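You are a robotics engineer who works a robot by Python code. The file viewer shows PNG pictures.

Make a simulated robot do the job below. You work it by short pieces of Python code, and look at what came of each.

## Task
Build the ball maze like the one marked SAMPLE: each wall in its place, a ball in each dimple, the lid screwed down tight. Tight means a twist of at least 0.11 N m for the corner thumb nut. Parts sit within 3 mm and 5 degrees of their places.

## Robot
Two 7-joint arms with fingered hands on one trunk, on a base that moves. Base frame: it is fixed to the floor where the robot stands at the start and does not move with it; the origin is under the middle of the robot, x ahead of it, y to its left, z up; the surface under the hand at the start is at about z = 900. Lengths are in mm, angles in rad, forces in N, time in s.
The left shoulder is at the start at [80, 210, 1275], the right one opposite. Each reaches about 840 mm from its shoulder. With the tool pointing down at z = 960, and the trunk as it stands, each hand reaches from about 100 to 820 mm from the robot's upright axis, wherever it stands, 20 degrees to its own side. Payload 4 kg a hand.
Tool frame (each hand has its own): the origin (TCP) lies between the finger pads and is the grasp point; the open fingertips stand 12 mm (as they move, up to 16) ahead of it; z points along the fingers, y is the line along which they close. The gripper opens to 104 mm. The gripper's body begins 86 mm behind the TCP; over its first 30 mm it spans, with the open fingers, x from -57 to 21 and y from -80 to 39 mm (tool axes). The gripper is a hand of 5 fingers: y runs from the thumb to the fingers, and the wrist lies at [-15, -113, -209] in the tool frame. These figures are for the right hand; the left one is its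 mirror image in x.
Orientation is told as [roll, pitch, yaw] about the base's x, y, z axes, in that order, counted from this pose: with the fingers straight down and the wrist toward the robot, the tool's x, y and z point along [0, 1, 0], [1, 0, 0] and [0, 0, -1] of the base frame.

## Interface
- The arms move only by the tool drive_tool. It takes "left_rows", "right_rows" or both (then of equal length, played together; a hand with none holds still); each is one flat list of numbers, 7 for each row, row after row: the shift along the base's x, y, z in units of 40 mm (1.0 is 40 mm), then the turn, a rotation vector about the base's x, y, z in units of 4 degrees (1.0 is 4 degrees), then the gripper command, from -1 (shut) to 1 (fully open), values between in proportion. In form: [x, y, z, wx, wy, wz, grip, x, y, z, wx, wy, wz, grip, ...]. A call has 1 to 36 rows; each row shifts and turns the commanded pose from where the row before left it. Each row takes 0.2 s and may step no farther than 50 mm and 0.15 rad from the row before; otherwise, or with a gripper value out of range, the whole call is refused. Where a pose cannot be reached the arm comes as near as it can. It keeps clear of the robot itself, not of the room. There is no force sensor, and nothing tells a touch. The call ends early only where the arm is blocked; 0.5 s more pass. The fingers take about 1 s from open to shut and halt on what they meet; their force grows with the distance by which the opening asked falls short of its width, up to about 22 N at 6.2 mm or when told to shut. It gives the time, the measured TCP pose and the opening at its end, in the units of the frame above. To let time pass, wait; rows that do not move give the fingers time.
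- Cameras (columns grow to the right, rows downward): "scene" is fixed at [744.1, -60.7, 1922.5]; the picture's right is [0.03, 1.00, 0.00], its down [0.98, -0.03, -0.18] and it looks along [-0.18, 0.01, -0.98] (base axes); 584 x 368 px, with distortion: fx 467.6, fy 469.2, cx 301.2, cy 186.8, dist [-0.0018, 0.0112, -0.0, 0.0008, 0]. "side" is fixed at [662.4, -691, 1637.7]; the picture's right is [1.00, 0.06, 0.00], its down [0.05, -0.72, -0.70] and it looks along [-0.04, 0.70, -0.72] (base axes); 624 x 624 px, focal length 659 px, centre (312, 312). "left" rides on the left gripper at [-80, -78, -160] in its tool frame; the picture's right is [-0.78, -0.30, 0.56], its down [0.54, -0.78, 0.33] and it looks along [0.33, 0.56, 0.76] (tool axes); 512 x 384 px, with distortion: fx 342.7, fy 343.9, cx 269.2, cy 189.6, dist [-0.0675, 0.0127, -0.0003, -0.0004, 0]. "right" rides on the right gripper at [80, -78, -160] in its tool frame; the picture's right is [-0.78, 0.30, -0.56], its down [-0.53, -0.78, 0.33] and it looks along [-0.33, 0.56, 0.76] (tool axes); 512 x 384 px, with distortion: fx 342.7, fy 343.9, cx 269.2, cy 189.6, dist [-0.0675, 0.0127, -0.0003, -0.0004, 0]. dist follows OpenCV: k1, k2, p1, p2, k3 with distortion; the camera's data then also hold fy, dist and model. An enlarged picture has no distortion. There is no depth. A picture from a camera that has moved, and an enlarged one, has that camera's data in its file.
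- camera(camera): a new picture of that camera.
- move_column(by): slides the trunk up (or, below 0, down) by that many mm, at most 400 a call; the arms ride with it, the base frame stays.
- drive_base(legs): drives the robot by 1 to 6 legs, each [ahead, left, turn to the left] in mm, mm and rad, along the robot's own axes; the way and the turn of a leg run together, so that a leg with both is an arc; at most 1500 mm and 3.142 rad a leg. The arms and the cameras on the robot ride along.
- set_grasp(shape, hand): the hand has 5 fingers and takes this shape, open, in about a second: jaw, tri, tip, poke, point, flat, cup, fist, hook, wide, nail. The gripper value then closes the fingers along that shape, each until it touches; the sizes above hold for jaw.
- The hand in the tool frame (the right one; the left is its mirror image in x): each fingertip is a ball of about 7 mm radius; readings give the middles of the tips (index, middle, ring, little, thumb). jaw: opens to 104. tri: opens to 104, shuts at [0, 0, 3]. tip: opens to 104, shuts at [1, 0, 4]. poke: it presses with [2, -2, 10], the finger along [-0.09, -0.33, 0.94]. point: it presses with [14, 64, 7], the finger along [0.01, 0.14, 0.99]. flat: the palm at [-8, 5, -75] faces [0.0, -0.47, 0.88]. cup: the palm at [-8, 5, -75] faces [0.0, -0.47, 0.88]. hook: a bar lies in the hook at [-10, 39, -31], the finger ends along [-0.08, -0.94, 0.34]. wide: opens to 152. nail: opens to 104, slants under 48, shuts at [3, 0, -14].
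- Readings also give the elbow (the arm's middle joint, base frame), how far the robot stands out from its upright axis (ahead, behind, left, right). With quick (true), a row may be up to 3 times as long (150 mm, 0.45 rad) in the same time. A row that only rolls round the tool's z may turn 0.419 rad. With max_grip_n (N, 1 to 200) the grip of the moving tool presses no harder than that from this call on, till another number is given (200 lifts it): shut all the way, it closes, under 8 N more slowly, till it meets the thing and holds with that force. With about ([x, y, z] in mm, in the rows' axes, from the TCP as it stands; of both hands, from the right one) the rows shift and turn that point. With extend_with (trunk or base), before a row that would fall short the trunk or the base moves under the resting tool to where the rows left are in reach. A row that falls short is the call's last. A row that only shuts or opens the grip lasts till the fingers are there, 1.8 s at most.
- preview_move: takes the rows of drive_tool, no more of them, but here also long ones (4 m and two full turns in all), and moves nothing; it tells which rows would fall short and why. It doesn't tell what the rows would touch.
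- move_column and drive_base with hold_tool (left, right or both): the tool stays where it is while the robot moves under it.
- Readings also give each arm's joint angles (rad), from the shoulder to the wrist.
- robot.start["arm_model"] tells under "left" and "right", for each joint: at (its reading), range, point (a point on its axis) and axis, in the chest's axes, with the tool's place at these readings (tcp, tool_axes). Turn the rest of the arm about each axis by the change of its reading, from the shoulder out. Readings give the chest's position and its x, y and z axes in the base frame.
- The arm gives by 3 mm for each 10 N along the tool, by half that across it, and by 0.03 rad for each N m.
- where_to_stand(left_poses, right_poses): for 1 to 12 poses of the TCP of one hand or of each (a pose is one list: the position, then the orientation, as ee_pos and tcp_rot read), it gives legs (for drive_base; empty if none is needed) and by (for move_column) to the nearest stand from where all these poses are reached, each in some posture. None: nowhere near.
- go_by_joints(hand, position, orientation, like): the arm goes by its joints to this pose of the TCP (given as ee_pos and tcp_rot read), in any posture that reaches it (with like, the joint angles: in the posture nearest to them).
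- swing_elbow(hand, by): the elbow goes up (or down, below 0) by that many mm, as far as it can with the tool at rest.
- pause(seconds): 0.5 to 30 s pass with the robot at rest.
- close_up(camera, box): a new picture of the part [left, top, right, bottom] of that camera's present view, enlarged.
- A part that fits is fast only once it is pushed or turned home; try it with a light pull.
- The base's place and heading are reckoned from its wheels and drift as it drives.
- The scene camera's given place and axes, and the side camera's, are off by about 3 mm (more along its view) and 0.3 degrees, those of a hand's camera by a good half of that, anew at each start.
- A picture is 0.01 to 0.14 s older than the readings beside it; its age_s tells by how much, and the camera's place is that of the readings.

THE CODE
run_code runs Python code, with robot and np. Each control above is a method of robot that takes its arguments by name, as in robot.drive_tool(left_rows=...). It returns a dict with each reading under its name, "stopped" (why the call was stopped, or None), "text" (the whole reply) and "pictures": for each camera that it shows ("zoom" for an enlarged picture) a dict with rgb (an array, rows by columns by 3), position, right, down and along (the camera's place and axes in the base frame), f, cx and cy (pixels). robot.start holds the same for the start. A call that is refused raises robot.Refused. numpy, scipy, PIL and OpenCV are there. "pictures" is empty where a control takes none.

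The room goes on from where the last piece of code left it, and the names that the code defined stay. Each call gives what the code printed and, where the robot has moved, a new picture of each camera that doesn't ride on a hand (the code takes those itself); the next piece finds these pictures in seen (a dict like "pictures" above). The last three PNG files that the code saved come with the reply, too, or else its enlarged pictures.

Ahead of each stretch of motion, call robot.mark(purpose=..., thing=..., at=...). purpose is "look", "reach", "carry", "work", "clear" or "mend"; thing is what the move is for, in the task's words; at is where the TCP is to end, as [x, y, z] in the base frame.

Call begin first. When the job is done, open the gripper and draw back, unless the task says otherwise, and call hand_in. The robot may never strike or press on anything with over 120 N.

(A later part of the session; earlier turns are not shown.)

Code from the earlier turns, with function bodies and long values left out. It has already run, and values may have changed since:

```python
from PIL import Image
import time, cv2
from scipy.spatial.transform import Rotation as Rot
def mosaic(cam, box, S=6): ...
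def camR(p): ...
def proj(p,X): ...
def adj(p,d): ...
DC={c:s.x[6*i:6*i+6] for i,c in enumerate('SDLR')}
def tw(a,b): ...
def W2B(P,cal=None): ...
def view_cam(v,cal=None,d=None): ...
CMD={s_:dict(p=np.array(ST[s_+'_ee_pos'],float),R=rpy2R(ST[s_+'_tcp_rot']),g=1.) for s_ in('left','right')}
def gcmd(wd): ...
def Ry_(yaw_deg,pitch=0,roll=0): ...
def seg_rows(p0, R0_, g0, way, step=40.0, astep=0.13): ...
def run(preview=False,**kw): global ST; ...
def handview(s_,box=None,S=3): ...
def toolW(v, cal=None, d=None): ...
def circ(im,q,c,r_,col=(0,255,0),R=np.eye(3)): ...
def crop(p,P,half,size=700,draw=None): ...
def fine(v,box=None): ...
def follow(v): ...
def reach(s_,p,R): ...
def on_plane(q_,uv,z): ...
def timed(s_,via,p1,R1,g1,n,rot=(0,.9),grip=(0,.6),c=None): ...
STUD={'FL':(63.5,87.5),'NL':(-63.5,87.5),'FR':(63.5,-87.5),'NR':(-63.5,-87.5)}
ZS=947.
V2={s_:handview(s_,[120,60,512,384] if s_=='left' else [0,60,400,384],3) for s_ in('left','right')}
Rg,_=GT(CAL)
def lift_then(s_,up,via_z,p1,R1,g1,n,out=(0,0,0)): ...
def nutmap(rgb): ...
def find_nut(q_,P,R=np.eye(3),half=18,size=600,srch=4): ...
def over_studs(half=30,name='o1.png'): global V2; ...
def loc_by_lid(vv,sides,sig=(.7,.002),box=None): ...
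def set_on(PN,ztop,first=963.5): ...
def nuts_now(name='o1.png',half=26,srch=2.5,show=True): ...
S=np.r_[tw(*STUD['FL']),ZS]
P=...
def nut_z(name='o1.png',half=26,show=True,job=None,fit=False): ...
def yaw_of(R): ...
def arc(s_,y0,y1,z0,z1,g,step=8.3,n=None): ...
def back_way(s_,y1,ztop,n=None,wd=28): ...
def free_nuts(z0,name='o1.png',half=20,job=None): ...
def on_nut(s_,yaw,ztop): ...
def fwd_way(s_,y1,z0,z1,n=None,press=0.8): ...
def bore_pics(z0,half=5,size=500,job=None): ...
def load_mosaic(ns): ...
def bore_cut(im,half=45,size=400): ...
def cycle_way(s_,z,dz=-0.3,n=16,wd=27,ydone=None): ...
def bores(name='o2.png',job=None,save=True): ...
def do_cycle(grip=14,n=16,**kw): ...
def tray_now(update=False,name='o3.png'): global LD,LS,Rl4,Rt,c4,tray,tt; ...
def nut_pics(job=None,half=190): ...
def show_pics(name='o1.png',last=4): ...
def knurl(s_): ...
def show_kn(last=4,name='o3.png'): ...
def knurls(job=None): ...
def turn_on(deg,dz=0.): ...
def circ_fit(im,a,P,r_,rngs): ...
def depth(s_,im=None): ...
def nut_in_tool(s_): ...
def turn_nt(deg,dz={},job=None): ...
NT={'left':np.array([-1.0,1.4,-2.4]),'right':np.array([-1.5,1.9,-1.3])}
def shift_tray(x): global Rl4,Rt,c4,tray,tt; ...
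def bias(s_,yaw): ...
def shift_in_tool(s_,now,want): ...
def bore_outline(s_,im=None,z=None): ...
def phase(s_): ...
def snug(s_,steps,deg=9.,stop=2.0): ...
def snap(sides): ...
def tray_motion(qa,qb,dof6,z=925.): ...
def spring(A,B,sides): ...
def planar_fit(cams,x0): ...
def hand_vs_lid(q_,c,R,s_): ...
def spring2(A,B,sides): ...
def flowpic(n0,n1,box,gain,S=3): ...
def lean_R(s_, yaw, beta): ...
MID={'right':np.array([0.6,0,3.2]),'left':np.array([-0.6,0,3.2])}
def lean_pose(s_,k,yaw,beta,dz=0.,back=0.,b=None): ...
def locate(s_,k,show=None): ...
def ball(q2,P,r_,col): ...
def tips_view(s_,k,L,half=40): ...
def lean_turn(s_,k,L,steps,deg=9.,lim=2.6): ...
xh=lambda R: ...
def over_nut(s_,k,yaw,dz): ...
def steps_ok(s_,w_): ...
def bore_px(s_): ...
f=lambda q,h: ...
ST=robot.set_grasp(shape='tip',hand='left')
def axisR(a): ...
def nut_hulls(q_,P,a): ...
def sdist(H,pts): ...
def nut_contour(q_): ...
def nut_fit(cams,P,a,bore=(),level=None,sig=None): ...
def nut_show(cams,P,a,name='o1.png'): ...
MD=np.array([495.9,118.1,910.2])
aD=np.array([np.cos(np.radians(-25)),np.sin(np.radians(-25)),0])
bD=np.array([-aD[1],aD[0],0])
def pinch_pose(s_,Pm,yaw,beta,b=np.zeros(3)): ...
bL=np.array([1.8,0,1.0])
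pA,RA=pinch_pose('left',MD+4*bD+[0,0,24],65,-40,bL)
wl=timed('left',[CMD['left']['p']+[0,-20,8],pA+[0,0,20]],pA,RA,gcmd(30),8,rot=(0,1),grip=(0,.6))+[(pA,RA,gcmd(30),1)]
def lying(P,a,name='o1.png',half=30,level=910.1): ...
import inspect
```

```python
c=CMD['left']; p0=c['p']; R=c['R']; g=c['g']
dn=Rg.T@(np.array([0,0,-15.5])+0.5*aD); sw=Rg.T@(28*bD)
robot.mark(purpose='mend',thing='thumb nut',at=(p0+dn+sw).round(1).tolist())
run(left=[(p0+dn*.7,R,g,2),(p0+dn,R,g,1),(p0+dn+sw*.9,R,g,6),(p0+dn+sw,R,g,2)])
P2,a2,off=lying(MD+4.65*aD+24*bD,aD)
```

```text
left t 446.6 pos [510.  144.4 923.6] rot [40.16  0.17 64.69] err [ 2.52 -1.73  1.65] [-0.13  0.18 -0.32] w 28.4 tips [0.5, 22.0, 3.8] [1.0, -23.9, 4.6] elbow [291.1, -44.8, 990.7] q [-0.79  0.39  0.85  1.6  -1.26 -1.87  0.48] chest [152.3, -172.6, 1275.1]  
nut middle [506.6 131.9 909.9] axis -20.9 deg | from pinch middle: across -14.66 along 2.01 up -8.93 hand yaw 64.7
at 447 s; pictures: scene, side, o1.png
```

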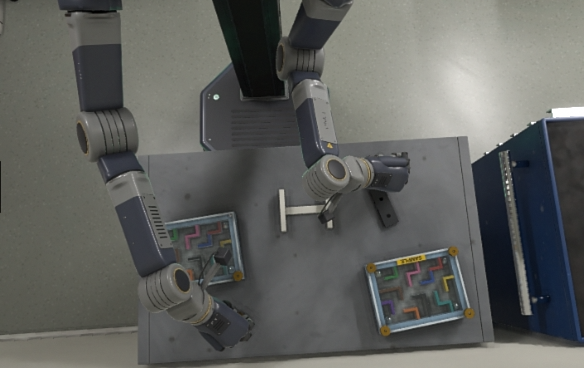

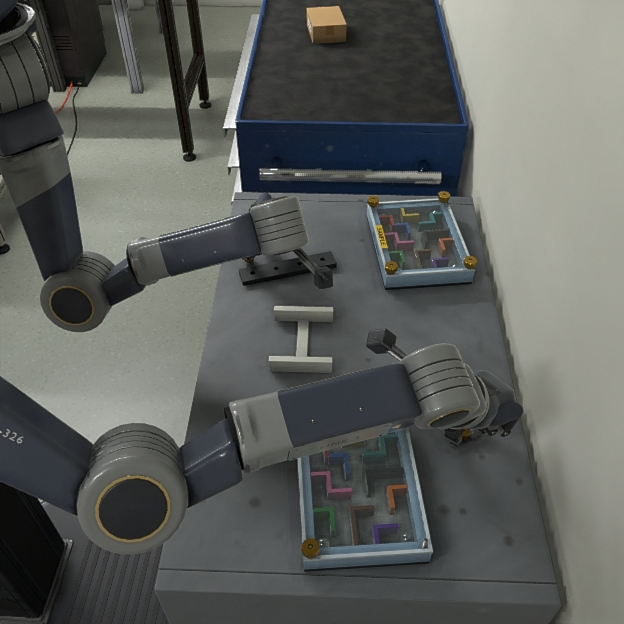

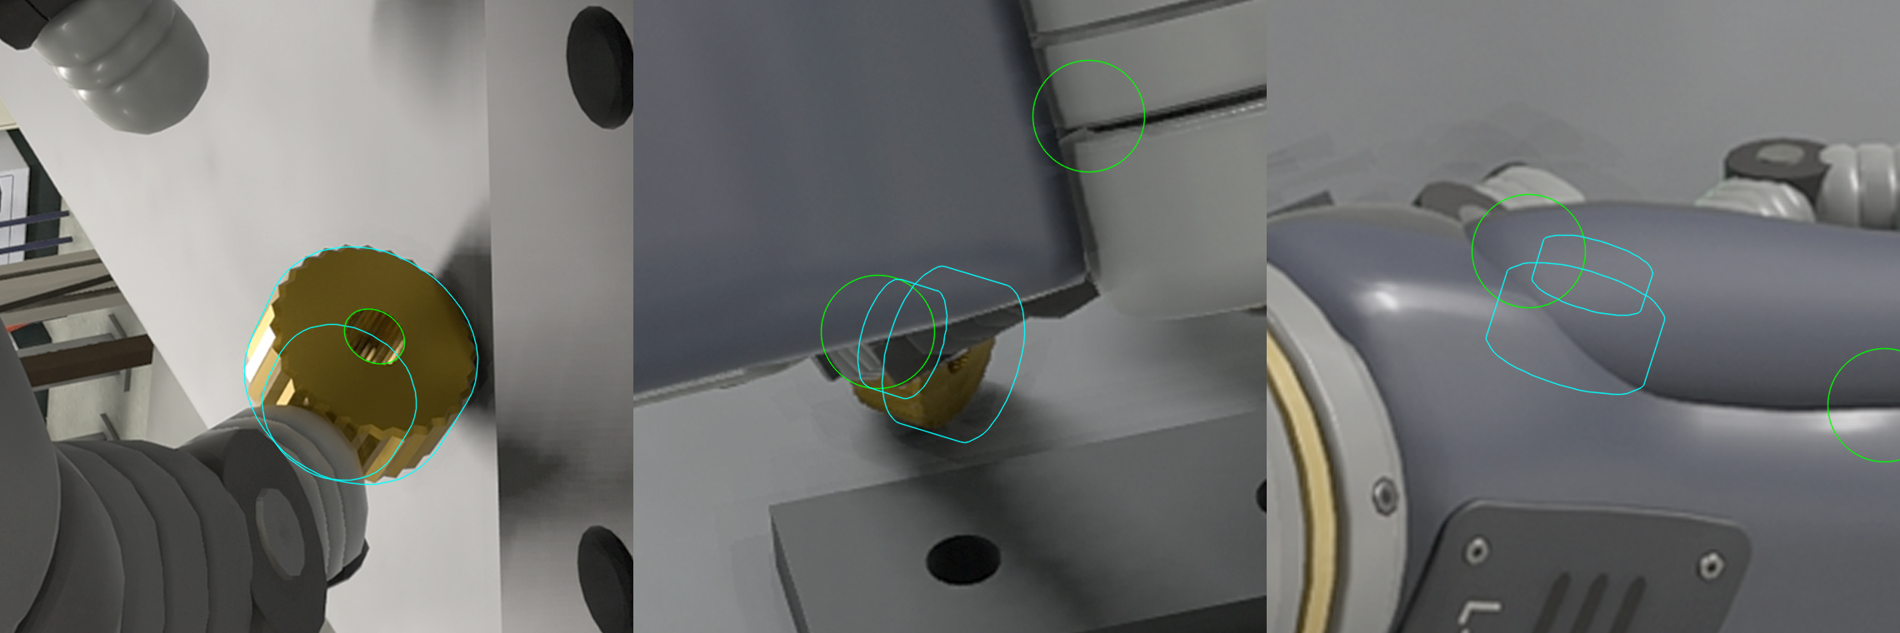

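```python
VL=handview('left',[170,150,390,384],5); qv=view_cam(VL,d=VL['d']); Rv,tv=toolW(VL); T=np.array(ST['left_fingertips'])[[0,4]]
ql=crop(qv,P2-5*a2,30,760)
for lv in (910.1,None):
    Pf,af=nut_fit([ql],P2,a2,level=lv); M=Pf-4.65*af; print(lv,M.round(2),af.round(3),'in tool',(Rv.T@(M-tv)).round(2))
for t in T: print((tv+Rv@t).round(2))
q2=crop(qv,P2-5*a2,45,1000); q2['rgb']=(255*(q2['rgb']/255.)**.7).astype(np.uint8)
for t in T: ball(q2,tv+Rv@t,6.8,(0,255,0))
Image.fromarray(q2['rgb']).save('o1.png')
print(VL['d'], qv['position'], camR(qv)[2])
```

```text
910.1 [506.67 131.88 909.91] [ 0.94 -0.34  0.  ] in tool [ -7.98 -14.66   8.71]
None [504.05 134.82 907.9 ] [ 0.92 -0.4  -0.  ] in tool [ -6.49 -13.1   12.57]
[519.32 166.47 919.  ]
[498.91 125.35 918.86]
[0. 0. 0. 0. 0. 0.] [626.4    4.6  993.07] [-0.44  0.82 -0.37]
at 447 s; pictures: o1.png
```

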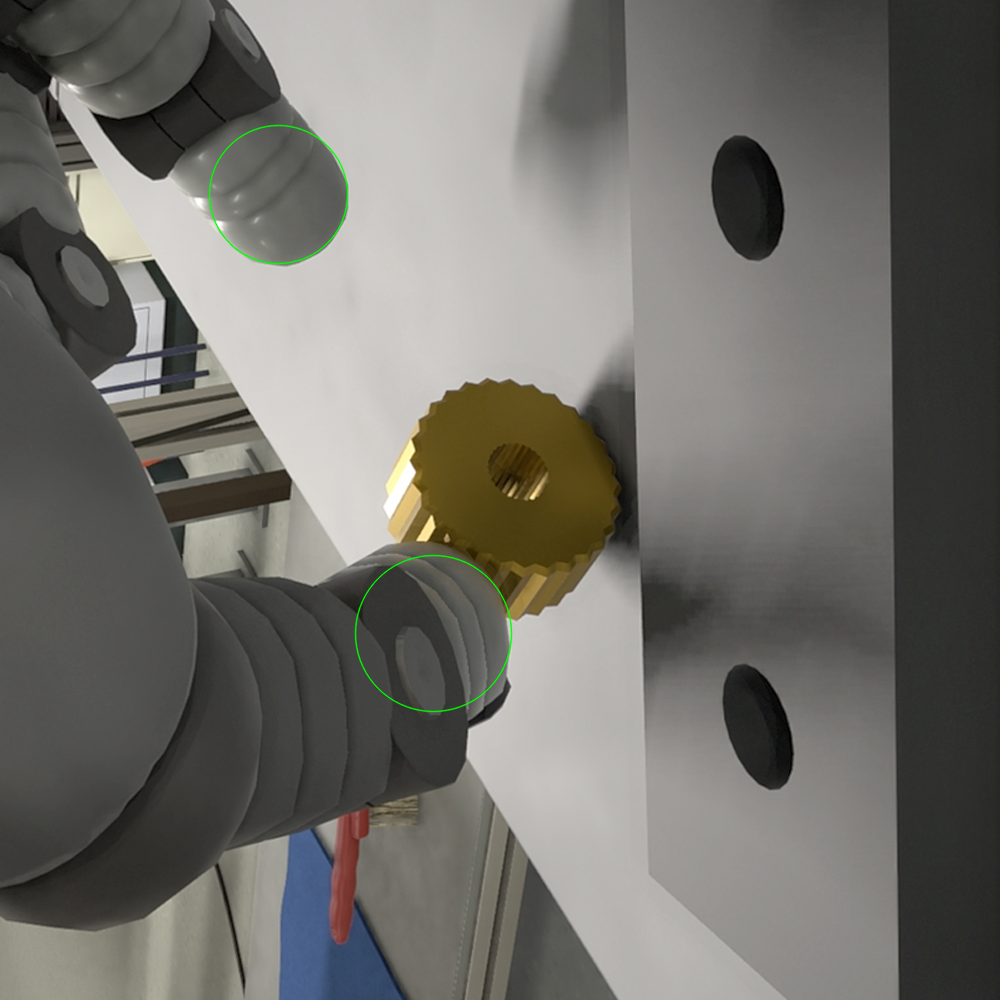

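```python
c=CMD['left']; p0=c['p']; R=c['R']; g=c['g']
Rz3=Rot.from_rotvec([0,0,np.radians(2.5)]).as_matrix(); R1=Rz3@R; m0=p0+R@MID['left']
b3=Rg.T@bD; g1=gcmd(24)
way=[(m0-7*b3-R1@MID['left'],R1,gcmd(27),1),(m0-12.3*b3+[0,0,-3]-R1@MID['left'],R1,g1,1),(m0-12.7*b3+[0,0,-7]-R1@MID['left'],R1,g1,1),(m0-12.7*b3+[0,0,-10.6]-R1@MID['left'],R1,g1,2)]
robot.mark(purpose='reach',thing='thumb nut',at=way[-1][0].round(1).tolist())
run(left=way)
def lying2(P,a,name='o1.png',level=None):
    VL=handview('left',[190,150,390,384],5); qv=view_cam(VL,d=VL['d']); Rv,tv=toolW(VL); T=np.array(ST['left_fingertips'])[[0,4]]
    ql=crop(qv,P-5*a,30,760); Pf,af=nut_fit([ql],P,a,level=level); M=Pf-4.65*af; Tw=tv+T@Rv.T; yh=Rv[:,1]; xh=np.cross(yh,[0,0,1]); off=M-Tw.mean(0)
    print('nut middle',M.round(2),'axis',af.round(3),'in tool',(Rv.T@(M-tv)).round(2),(Rv.T@af).round(3),'| from tips middle: across %.2f along %.2f up %.2f'%(off@yh,off@xh,off[2]))
    q2=crop(qv,M,36,1000); im=nut_show([q2],Pf,af,name)[0]; q2['rgb']=im
    for t in Tw: ball(q2,t,6.8,(0,255,0))
    Image.fromarray(q2['rgb']).save(name); return Pf,af,Rv,tv
P3,a3,Rv,tv=lying2(Pf,af)
```

```text
left t 447.8 pos [503.5 135.3 911.5] rot [40.16  0.11 67.27] err [1.36 0.62 0.16] [-0.09  0.15 -0.24] w 23.8 tips [-0.1, 18.7, 4.0] [-0.1, -20.1, 3.8] elbow [289.0, -56.3, 992.0] q [-0.86  0.41  0.94  1.57 -1.28 -1.87  0.55] chest [152.4, -172.2, 1275.0]  
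nut middle [504.81 135.71 909.04] axis [ 0.93 -0.37 -0.03] in tool [-0.01  0.29  2.65] [-0.78  0.02 -0.62] | from tips middle: across 0.99 along 0.74 up 1.01
at 448 s; pictures: scene, side, o1.png
```

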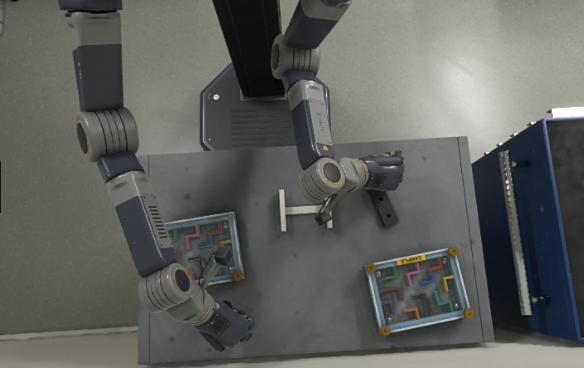

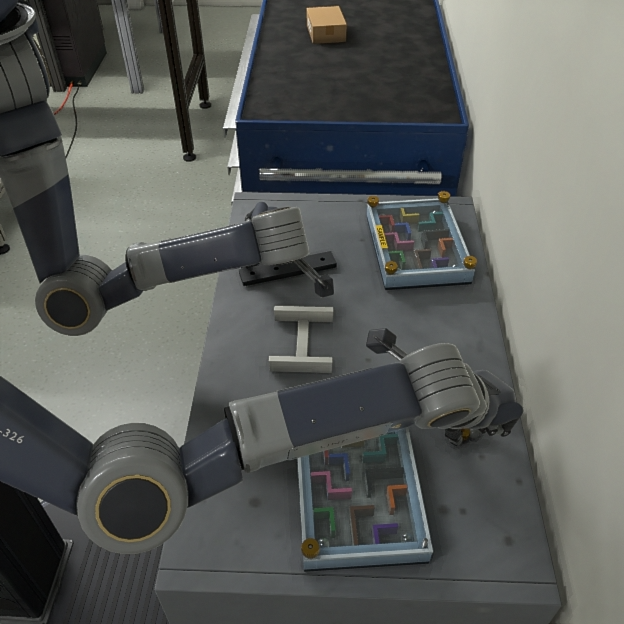

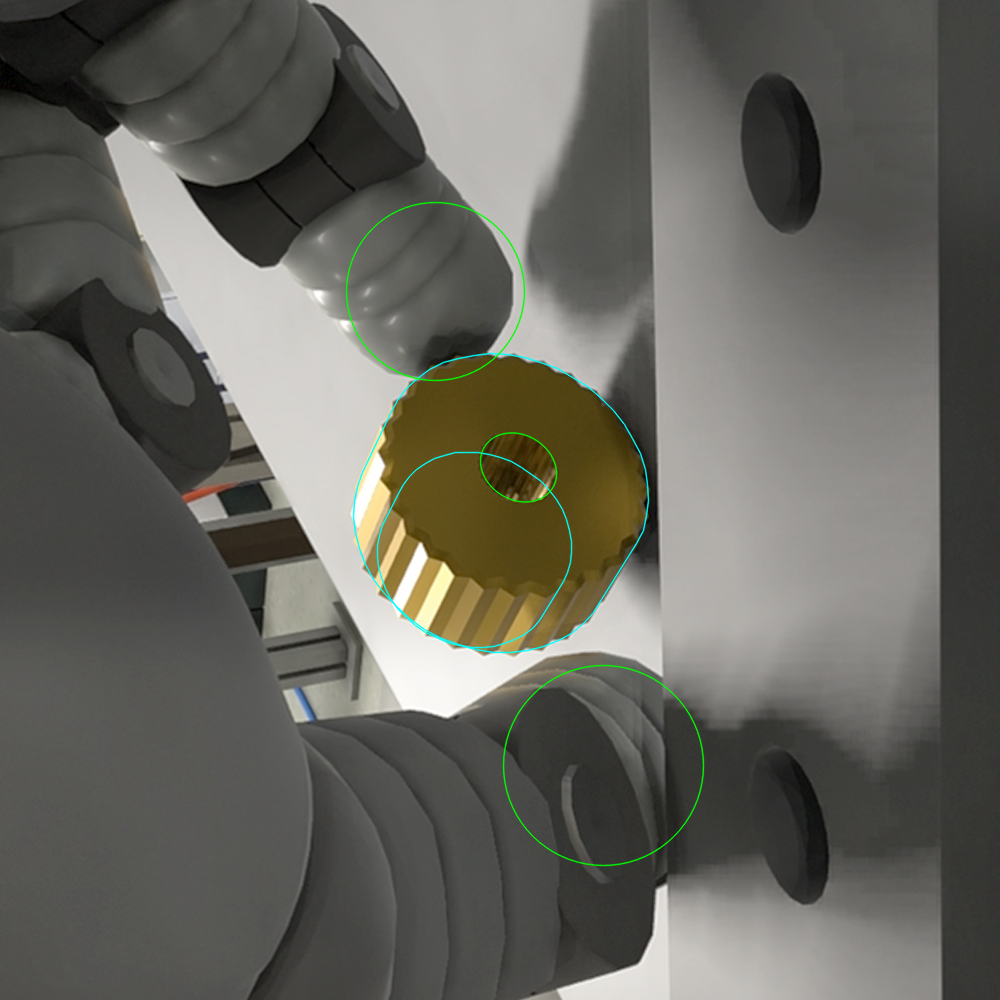

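```python
c=CMD['left']; p0=c['p']; R=c['R']
robot.mark(purpose='reach',thing='thumb nut',at=p0.round(1).tolist())
run(left=[(p0,R,-1,1),(p0,R,-1,1)],max_grip_n=7)
P3,a3,Rv,tv=lying2(P3,a3)
```

```text
left t 448.9 pos [503.4 135.3 911.4] rot [40.16  0.11 67.27] err [1.26 0.62 0.06] [-0.09  0.15 -0.24] w 15.3 tips [-0.8, 14.5, 4.2] [0.6, -14.1, 2.8] elbow [289.0, -56.3, 992.0] q [-0.86  0.41  0.94  1.57 -1.28 -1.87  0.55] chest [152.4, -172.2, 1275.0]  
nut middle [505.12 136.   909.01] axis [ 0.92 -0.38 -0.02] in tool [-0.13  0.74  2.46] [-0.78  0.01 -0.63] | from tips middle: across 0.54 along 0.69 up 0.77
at 449 s; pictures: scene, side, o1.png
```

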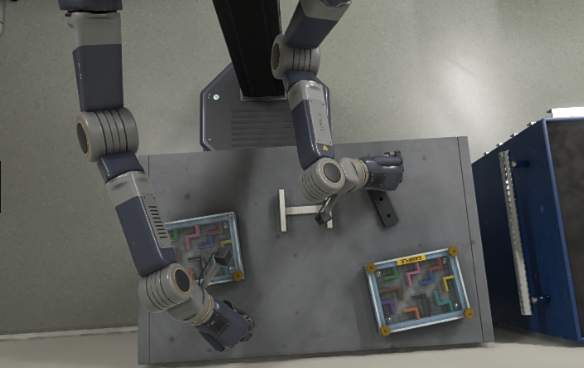

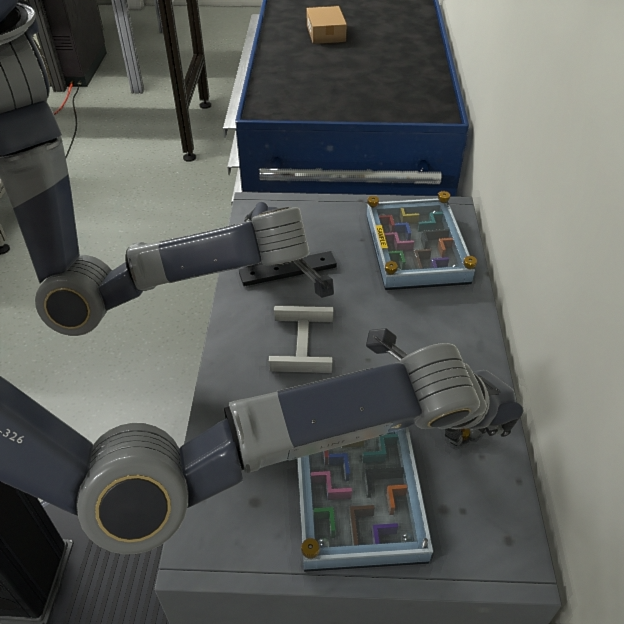

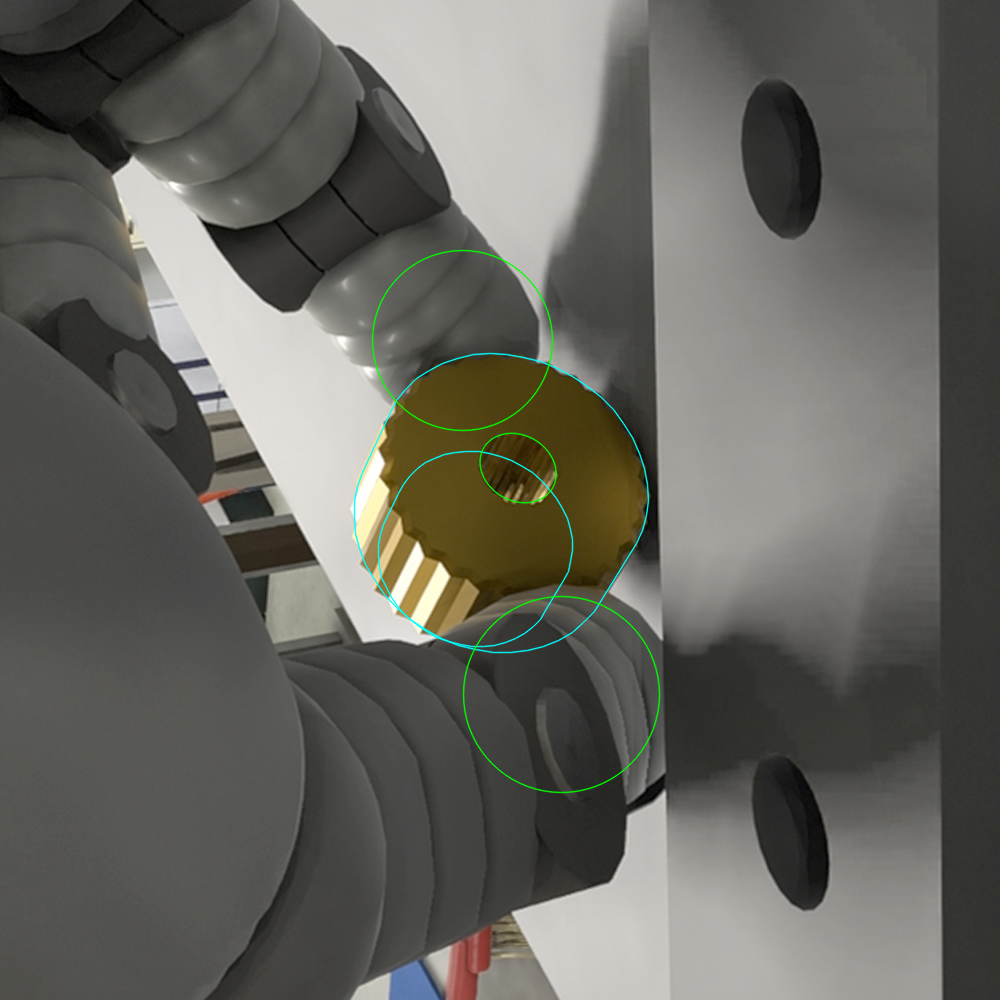

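```python
NT['left']=Rv.T@(P3-tv); AX=Rv.T@a3; print(NT['left'],AX)
NT['right']=np.array([0.2,1.3,-1.0])
def upright_R(yaw,ax):
    R=lean_R('left',yaw,50); v=R@ax; w=np.cross(v,[0,0,1]); return Rot.from_rotvec(w/np.linalg.norm(w)*np.arcsin(np.linalg.norm(w))).as_matrix()@R
RL=Rg.T@upright_R(35,AX); pL=W2B(np.r_[tw(*STUD['NL']),971])-RL@NT['left']
RR=Rg.T@Ry_(85); pR=W2B(np.r_[tw(*STUD['FR']),971])-RR@NT['right']
wl=lift_then('left',22,1015,pL,RL,-1,17); wr=lift_then('right',45,1015,pR,RR,-1,17)
print(pL,pR); print(np.array([w[0] for w in wl]).round(0)); print(np.array([w[0] for w in wr]).round(0))
run(left=wl,right=wr,preview=True)
```

```text
[-3.74  0.76 -0.47] [-0.78  0.01 -0.63]
[ 612.76 -203.98  968.85] [ 762.86 -363.9   970.81]
[[ 502.  135.  920.]
 [ 502.  135.  933.]
 [ 503.  132.  945.]
 [ 506.  123.  958.]
 [ 511.  107.  969.]
 [ 518.   87.  978.]
 [ 525.   65.  985.]
 [ 533.   40.  991.]
 [ 542.   13.  995.]
 [ 551.  -14.  998.]
 [ 560.  -42.  999.]
 [ 569.  -69. 1000.]
 [ 577.  -96.  999.]
 [ 586. -121.  998.]
 [ 593. -145.  995.]
 [ 600. -166.  991.]
 [ 606. -184.  986.]
 [ 611. -198.  979.]
 [ 613. -204.  969.]]
[[ 825. -196.  930.]
 [ 825. -196.  957.]
 [ 825. -197.  964.]
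 [ 824. -200.  972.]
 [ 821. -207.  980.]
 [ 818. -216.  987.]
 [ 814. -228.  992.]
 [ 809. -241.  997.]
 [ 804. -255. 1000.]
 [ 798. -269. 1002.]
 [ 793. -284. 1002.]
 [ 787. -299. 1002.]
 [ 782. -313. 1001.]
 [ 777. -326.  999.]
 [ 772. -339.  995.]
 [ 768. -349.  990.]
 [ 765. -358.  984.]
 [ 763. -363.  977.]
 [ 763. -364.  971.]]
19 rows: every row is in reach
left fingertips at the last pose, as now bent (base frame): [[629.0, -198.0, 969.0], [586.0, -169.0, 996.0], [573.0, -157.0, 988.0], [566.0, -148.0, 983.0], [604.0, -214.0, 968.0]]
right fingertips at the last pose, as now bent (base frame): [[755.0, -350.0, 968.0], [772.0, -355.0, 968.0], [787.0, -371.0, 1037.0], [799.0, -374.0, 1042.0], [761.0, -379.0, 969.0]]
at 449 s; pictures: scene, side
```

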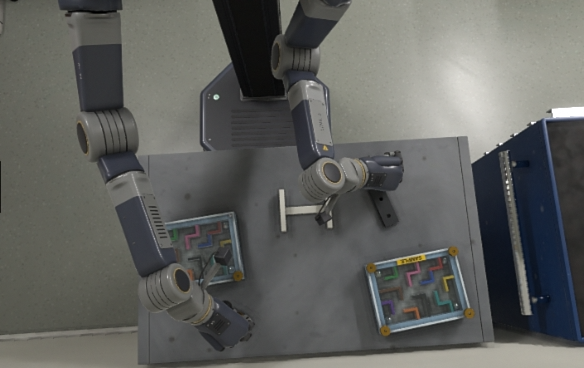

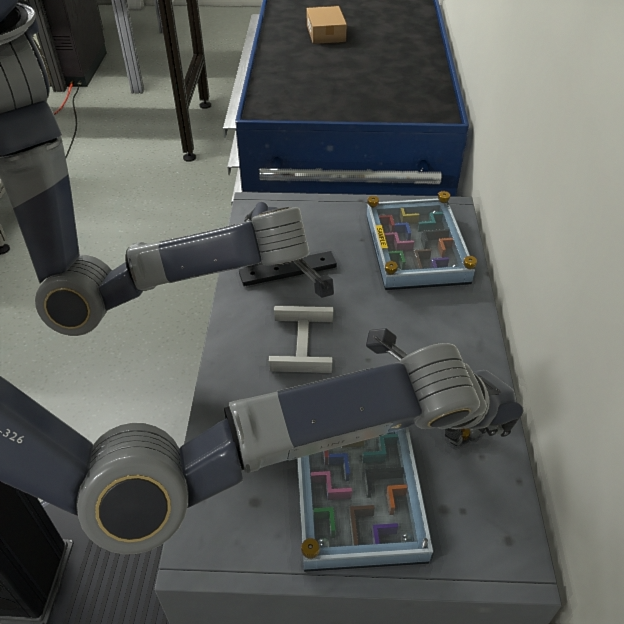

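```python
wl=lift_then('left',22,1015,pL,RL,-1,19)+[(pL,RL,-1,1)]; wr=lift_then('right',45,1015,pR,RR,-1,19)+[(pR,RR,-1,1)]
steps_ok('left',wl); steps_ok('right',wr)
r=np.array(seg_rows(CMD['left']['p'],CMD['left']['R'],-1,wl)[0])
if np.radians(np.linalg.norm(r[:,3:6],axis=1).max()*4)<.15:
    robot.mark(purpose='carry',thing='thumb nuts',at=pL.round(1).tolist())
    run(left=wl,right=wr)
    ims=[robot.camera(camera=c_)['pictures'][c_]['rgb'] for c_ in('left','right')]
    Image.fromarray(np.hstack(ims)).resize((2048,768)).save('o1.png')
```

```text
left 22 rows, longest 26.1 mm, 0.124 rad
right 22 rows, longest 27.0 mm, 0.052 rad
left t 454.4 pos [ 614.9 -204.   970.4] rot [-51.05  -0.17  34.78] err [ 2.14 -0.02  1.55] [-0.25 -0.03 -0.23] w 14.7 tips [-0.8, 14.5, 4.2] [-1.4, -13.8, 2.3] elbow [215.0, 60.6, 976.2] q [-1.57 -0.03  0.85  1.92 -0.54 -1.    1.74] chest [152.4, -173.0, 1275.2]  
right t 454.4 pos [ 762.5 -365.   971.9] rot [ 0.17  0.   84.91] err [-0.36 -1.1   1.09] [-0.03  0.13 -0.09] w 10.8 tips [9.7, 14.0, 5.0] [0.5, -14.1, 2.7] elbow [470.0, -484.4, 1128.5] q [ 0.36  1.11 -0.58  0.68  1.17 -1.62 -1.43] chest [152.4, -173.0, 1275.2]
at 454 s; pictures: scene, side
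```

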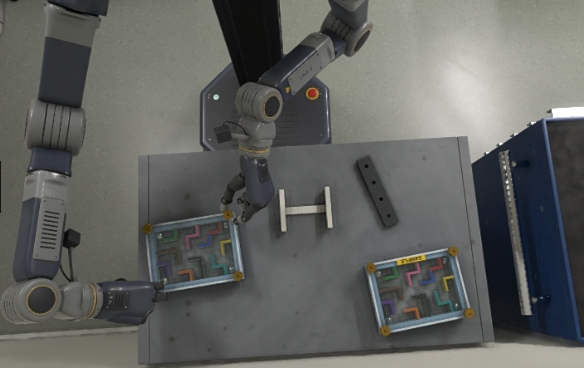

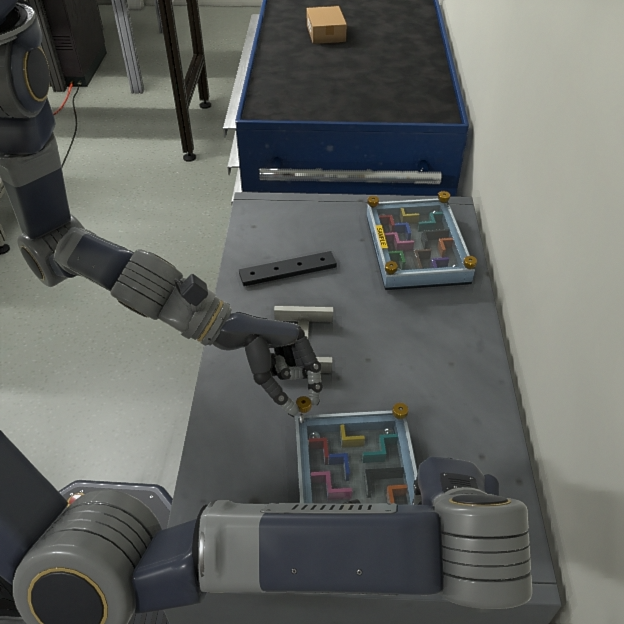

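```python
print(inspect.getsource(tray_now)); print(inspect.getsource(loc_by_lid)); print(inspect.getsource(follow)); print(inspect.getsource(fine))
S=np.r_[tw(*STUD['NL']),ZS]
VL=handview('left',[190,150,390,384],5); qv=view_cam(VL,d=VL['d']); Rv,tv=toolW(VL); P=tv+Rv@NT['left']
cams=[crop(qv,P-[0,0,9],30,630)]
for cam,key in(('side','D'),('scene','S')):
    bx=[255,365,355,460] if cam=='side' else [185,185,275,245]
    cams.append(crop(adj(mosaic(cam,bx),DC[key]),P-[0,0,12],30,630))
ims=nut_show(cams,P,np.array([0,0,1.]))
for im,q_ in zip(ims,cams): circ(im,q_,S,1.5,(255,0,0)); circ(im,q_,S-[0,0,13],2.5,(255,0,255))
Image.fromarray(np.hstack(ims)).save('o2.png'); print(P,S)
```

```text
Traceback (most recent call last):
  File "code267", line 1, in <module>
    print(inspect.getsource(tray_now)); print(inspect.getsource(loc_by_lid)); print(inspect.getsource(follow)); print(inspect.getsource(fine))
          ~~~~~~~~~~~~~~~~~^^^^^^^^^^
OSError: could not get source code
at 454 s; pictures: none, as the robot has not moved
```

```python
S=np.r_[tw(*STUD['NL']),ZS]
VL=handview('left',[190,150,390,384],5); qv=view_cam(VL,d=VL['d']); Rv,tv=toolW(VL); P=tv+Rv@NT['left']
cams=[crop(qv,P-[0,0,9],30,630)]
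for cam,key in(('side','D'),('scene','S')):
    bx=[255,365,355,460] if cam=='side' else [185,185,275,245]
    cams.append(crop(adj(mosaic(cam,bx),DC[key]),P-[0,0,12],30,630))
ims=nut_show(cams,P,np.array([0,0,1.]))
for im,q_ in zip(ims,cams): circ(im,q_,S,1.5,(255,0,0)); circ(im,q_,S-[0,0,13],2.5,(255,0,255))
Image.fromarray(np.hstack(ims)).save('o1.png'); print(P,S)
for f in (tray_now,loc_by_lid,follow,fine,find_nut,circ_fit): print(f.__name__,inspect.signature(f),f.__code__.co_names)
```

```text
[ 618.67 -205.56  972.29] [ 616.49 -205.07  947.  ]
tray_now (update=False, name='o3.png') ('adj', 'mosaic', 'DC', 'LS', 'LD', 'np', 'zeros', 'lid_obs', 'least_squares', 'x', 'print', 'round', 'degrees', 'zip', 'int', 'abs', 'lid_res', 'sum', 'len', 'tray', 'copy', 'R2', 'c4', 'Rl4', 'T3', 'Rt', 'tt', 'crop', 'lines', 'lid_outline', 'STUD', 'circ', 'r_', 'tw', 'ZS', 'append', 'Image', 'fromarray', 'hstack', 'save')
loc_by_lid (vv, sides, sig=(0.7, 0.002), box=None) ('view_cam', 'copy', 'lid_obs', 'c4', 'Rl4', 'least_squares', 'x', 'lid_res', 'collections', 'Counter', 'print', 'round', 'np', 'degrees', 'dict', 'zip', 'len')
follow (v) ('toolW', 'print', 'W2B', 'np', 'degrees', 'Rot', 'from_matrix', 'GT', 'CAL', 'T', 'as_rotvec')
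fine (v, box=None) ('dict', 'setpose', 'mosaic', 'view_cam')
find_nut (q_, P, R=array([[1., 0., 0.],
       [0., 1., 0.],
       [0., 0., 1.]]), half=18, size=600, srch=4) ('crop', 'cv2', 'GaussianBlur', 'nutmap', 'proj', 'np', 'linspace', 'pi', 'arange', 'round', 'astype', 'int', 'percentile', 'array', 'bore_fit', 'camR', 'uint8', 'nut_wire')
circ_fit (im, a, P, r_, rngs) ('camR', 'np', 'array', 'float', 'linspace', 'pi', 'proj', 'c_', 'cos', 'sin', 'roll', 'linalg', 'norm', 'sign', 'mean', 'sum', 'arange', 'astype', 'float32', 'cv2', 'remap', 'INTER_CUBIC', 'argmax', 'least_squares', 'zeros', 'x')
at 454 s; pictures: o1.png
```

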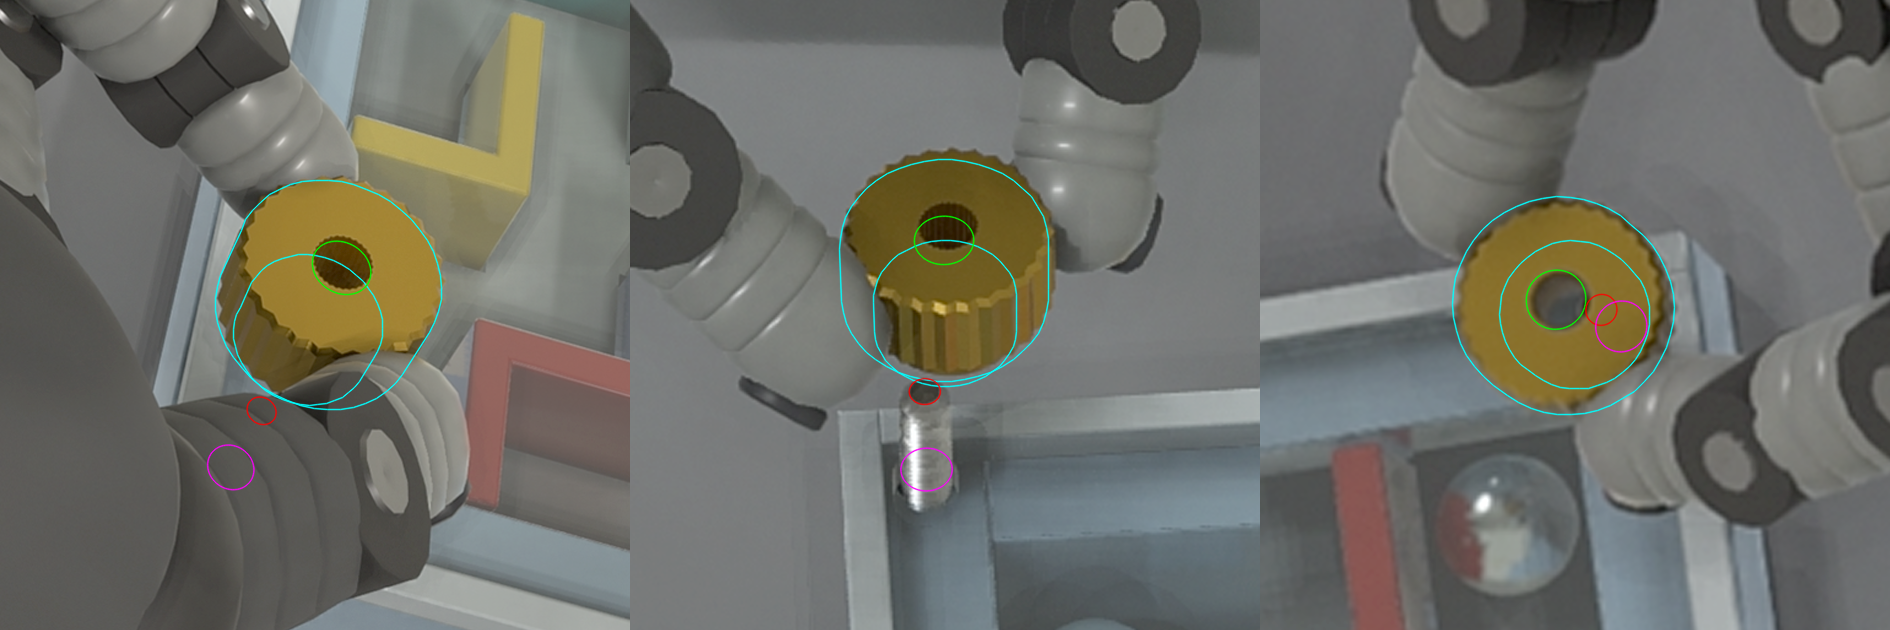

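```python
def borefit(q_,P):
    a=cv2.GaussianBlur(q_['rgb'].astype(np.float32),(0,0),1.); Pb,d=circ_fit(q_,a,P,2.8,(.9,.5,.3)); return proj(q_,Pb)[0],d
ub=[borefit(cams[0],on_plane(cams[0],[343,263],972.3))[0],borefit(cams[1],on_plane(cams[1],[318,226],973.3))[0],borefit(cams[2],on_plane(cams[2],[300,300],973.3))[0]]; print(ub)
Pd,ad=nut_fit(cams[1:],P+[0,0,1],np.array([0,0,1.]),bore=[(0,ub[1]),(1,ub[2])]); print('fixed',Pd,np.degrees(ad[:2]),Pd-S)
Ph,ah=nut_fit(cams[:1],P,np.array([0,0,1.]),bore=[(0,ub[0])]); print('hand',Ph,np.degrees(ah[:2]))
ims=nut_show(cams,Pd,ad,'o2.png')
JOB={'right':'FR'}; o=over_studs(name='o1.png'); JOB={'left':'NL','right':'FR'}
```

```text
[array([342.61, 261.97]), array([317.49, 225.65]), array([299.77, 300.18])]
fixed [ 619.03 -204.95  973.75] [-1.47  3.45] [ 2.54  0.13 26.75]
hand [ 514.78 -189.55 1122.7 ] [-14.09 -55.45]
true minus command [-0.58 -0.29  1.22] [-0.04  0.12 -0.1 ]
right nut in tool [-3.93  0.36 -2.11] from stud [ 3.46 -1.59 26.32] rms 0.14 dr 0.09
at 454 s; pictures: o2.png, o1.png
```

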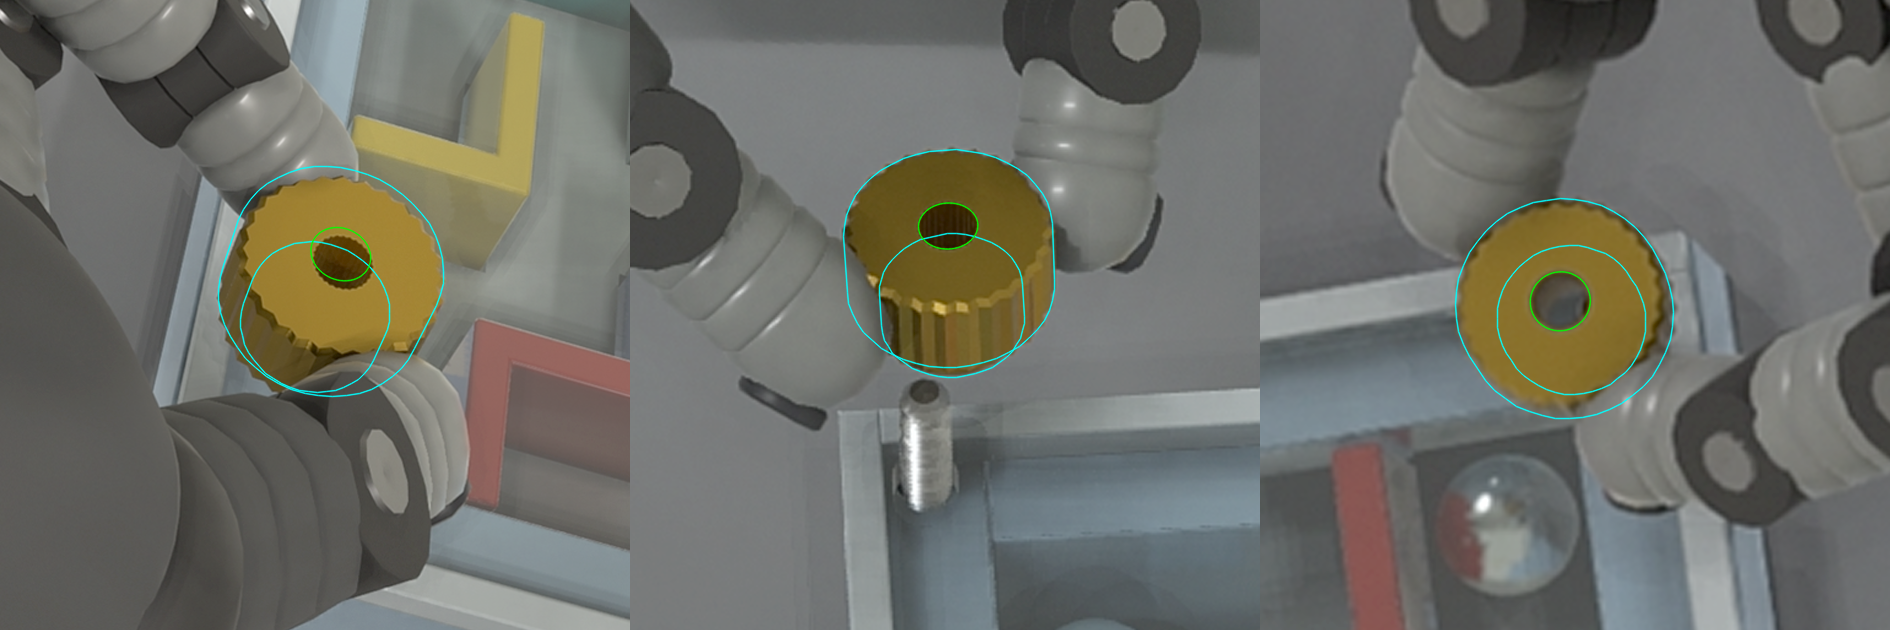

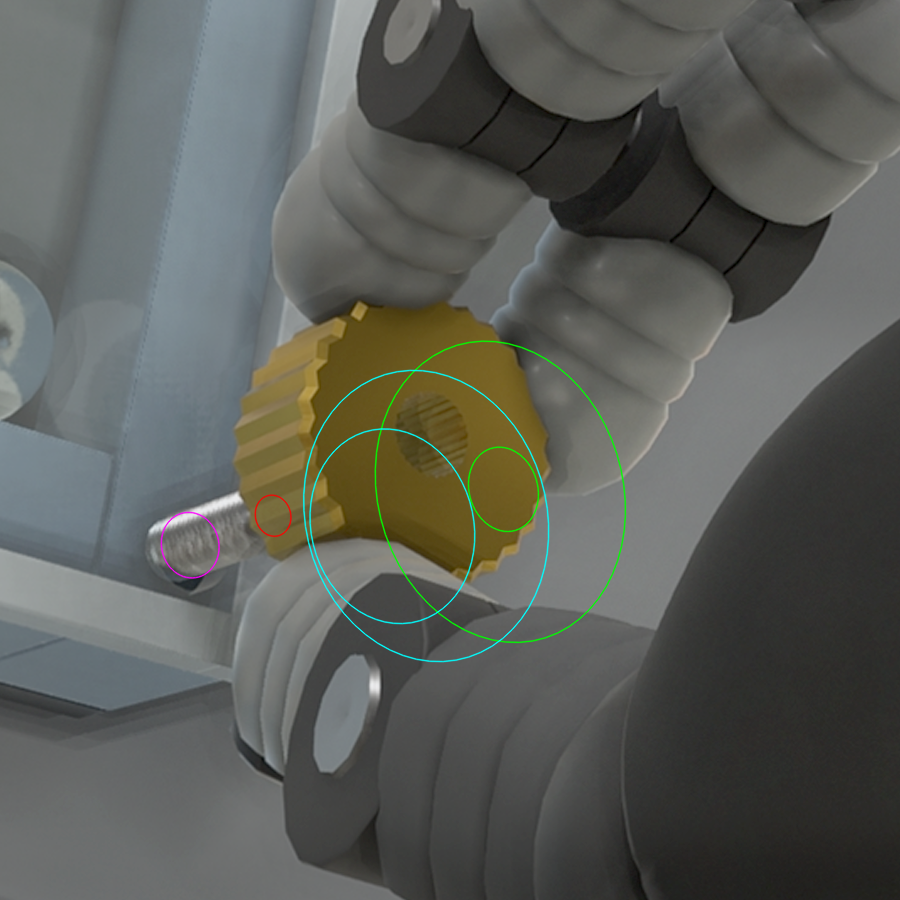

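```python
q2=o['right'][1]; vv=handview('right',[0,60,380,384],3); loc_by_lid(vv,'FNLR'); follow(vv); Rv,tv=toolW(vv); V2['right']=vv
qf=fine(vv,[170,195,310,320]); P=tv+Rv@NT['right']; qc=crop(qf,P-[0,0,5],26,800); S=np.r_[tw(*STUD['FR']),ZS]
qs=crop(adj(mosaic('scene',[120,255,200,320]),DC['S']),P-[0,0,8],26,800)
ims=nut_show([qc,qs],P,np.array([0,0,1.]))
for im,q_ in zip(ims,[qc,qs]): circ(im,q_,S,1.5,(255,0,0)); circ(im,q_,S-[0,0,13],2.5,(255,0,255))
Image.fromarray(np.hstack(ims)).save('o1.png'); print(P,P-S, ST['right_fingertips'])
```

```text
right d [ 0.21 -1.4   0.11] [-0.03 -0.01  0.03] {'F': 44, 'N': 25, 'L': 1, 'R': 39} of 111
true minus command [-0.37 -1.69  1.33] [-0.06  0.12 -0.08]
[ 764.35 -364.18  972.33] [-0.36 -1.68 25.33] [[9.7, 14.0, 5.0], [-8.9, 10.5, 3.4], [-25.0, -3.7, -65.0], [-36.5, -6.0, -70.0], [0.5, -14.1, 2.7]]
at 454 s; pictures: o1.png
```

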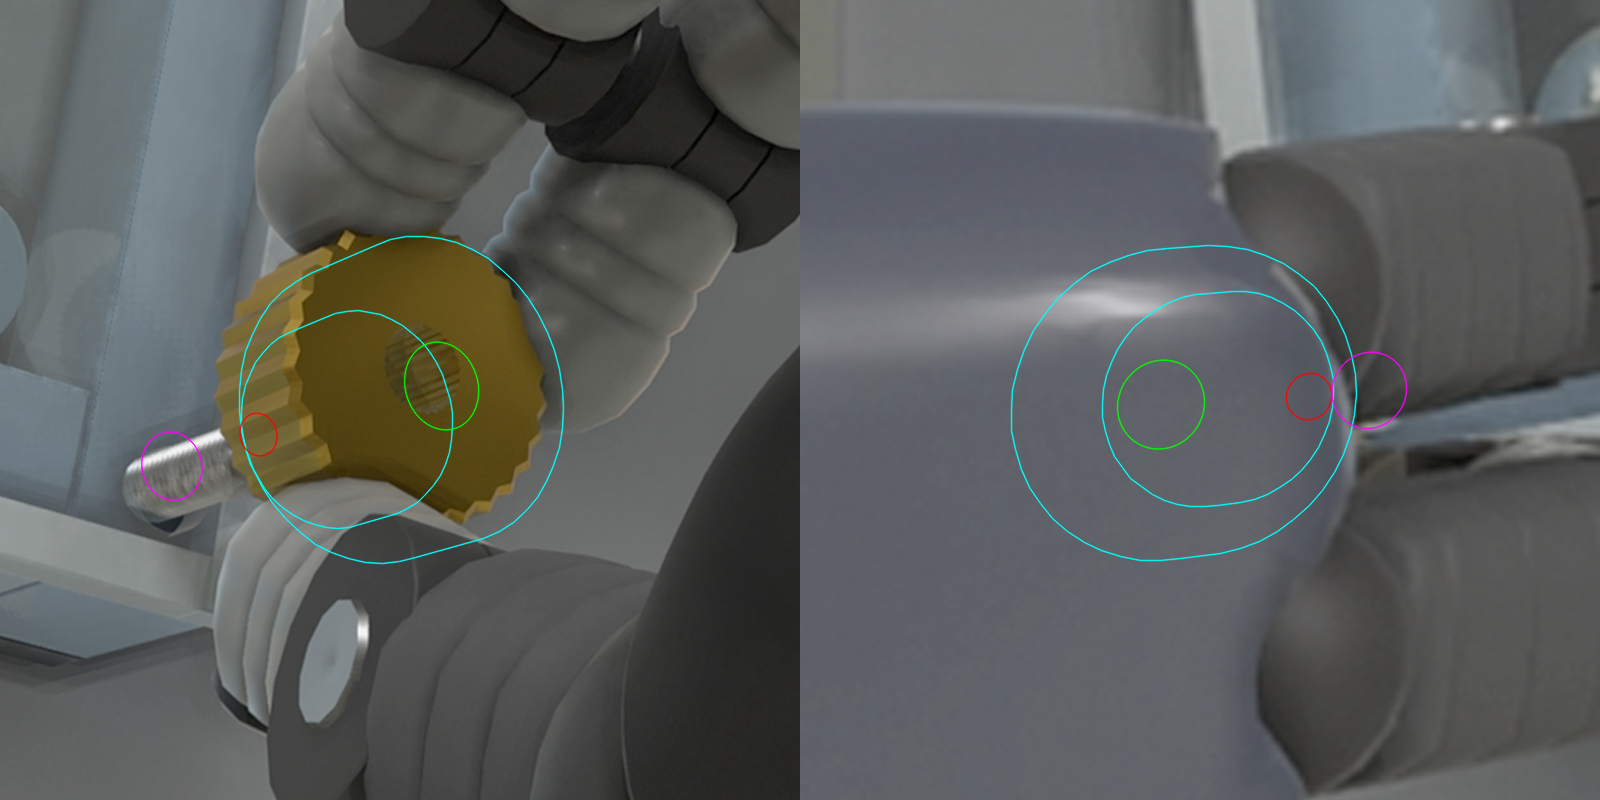

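```python
P0=on_plane(qc,[423,369],P[2]); u,d=borefit(qc,P0); PRn=on_plane(qc,u,P[2]); print(u,d,'in tool',Rv.T@(PRn-tv),'from stud',PRn-S)
im=nut_show([qc],PRn,np.array([0,0,1.]),'o2.png')
NT['right']=Rv.T@(PRn-tv)
PN={'right':PRn,'left':np.r_[tw(*STUD['NL']),973.2]+[2.7,-0.3,0]}
print(PN)
```

```text
[421.96 367.99] 0.012179034870977264 in tool [ 1.91  1.63 -1.  ] from stud [-2.04 -1.2  25.33]
{'right': array([ 762.68, -363.7 ,  972.33]), 'left': array([ 619.19, -205.37,  973.2 ])}
at 454 s; pictures: o2.png
```

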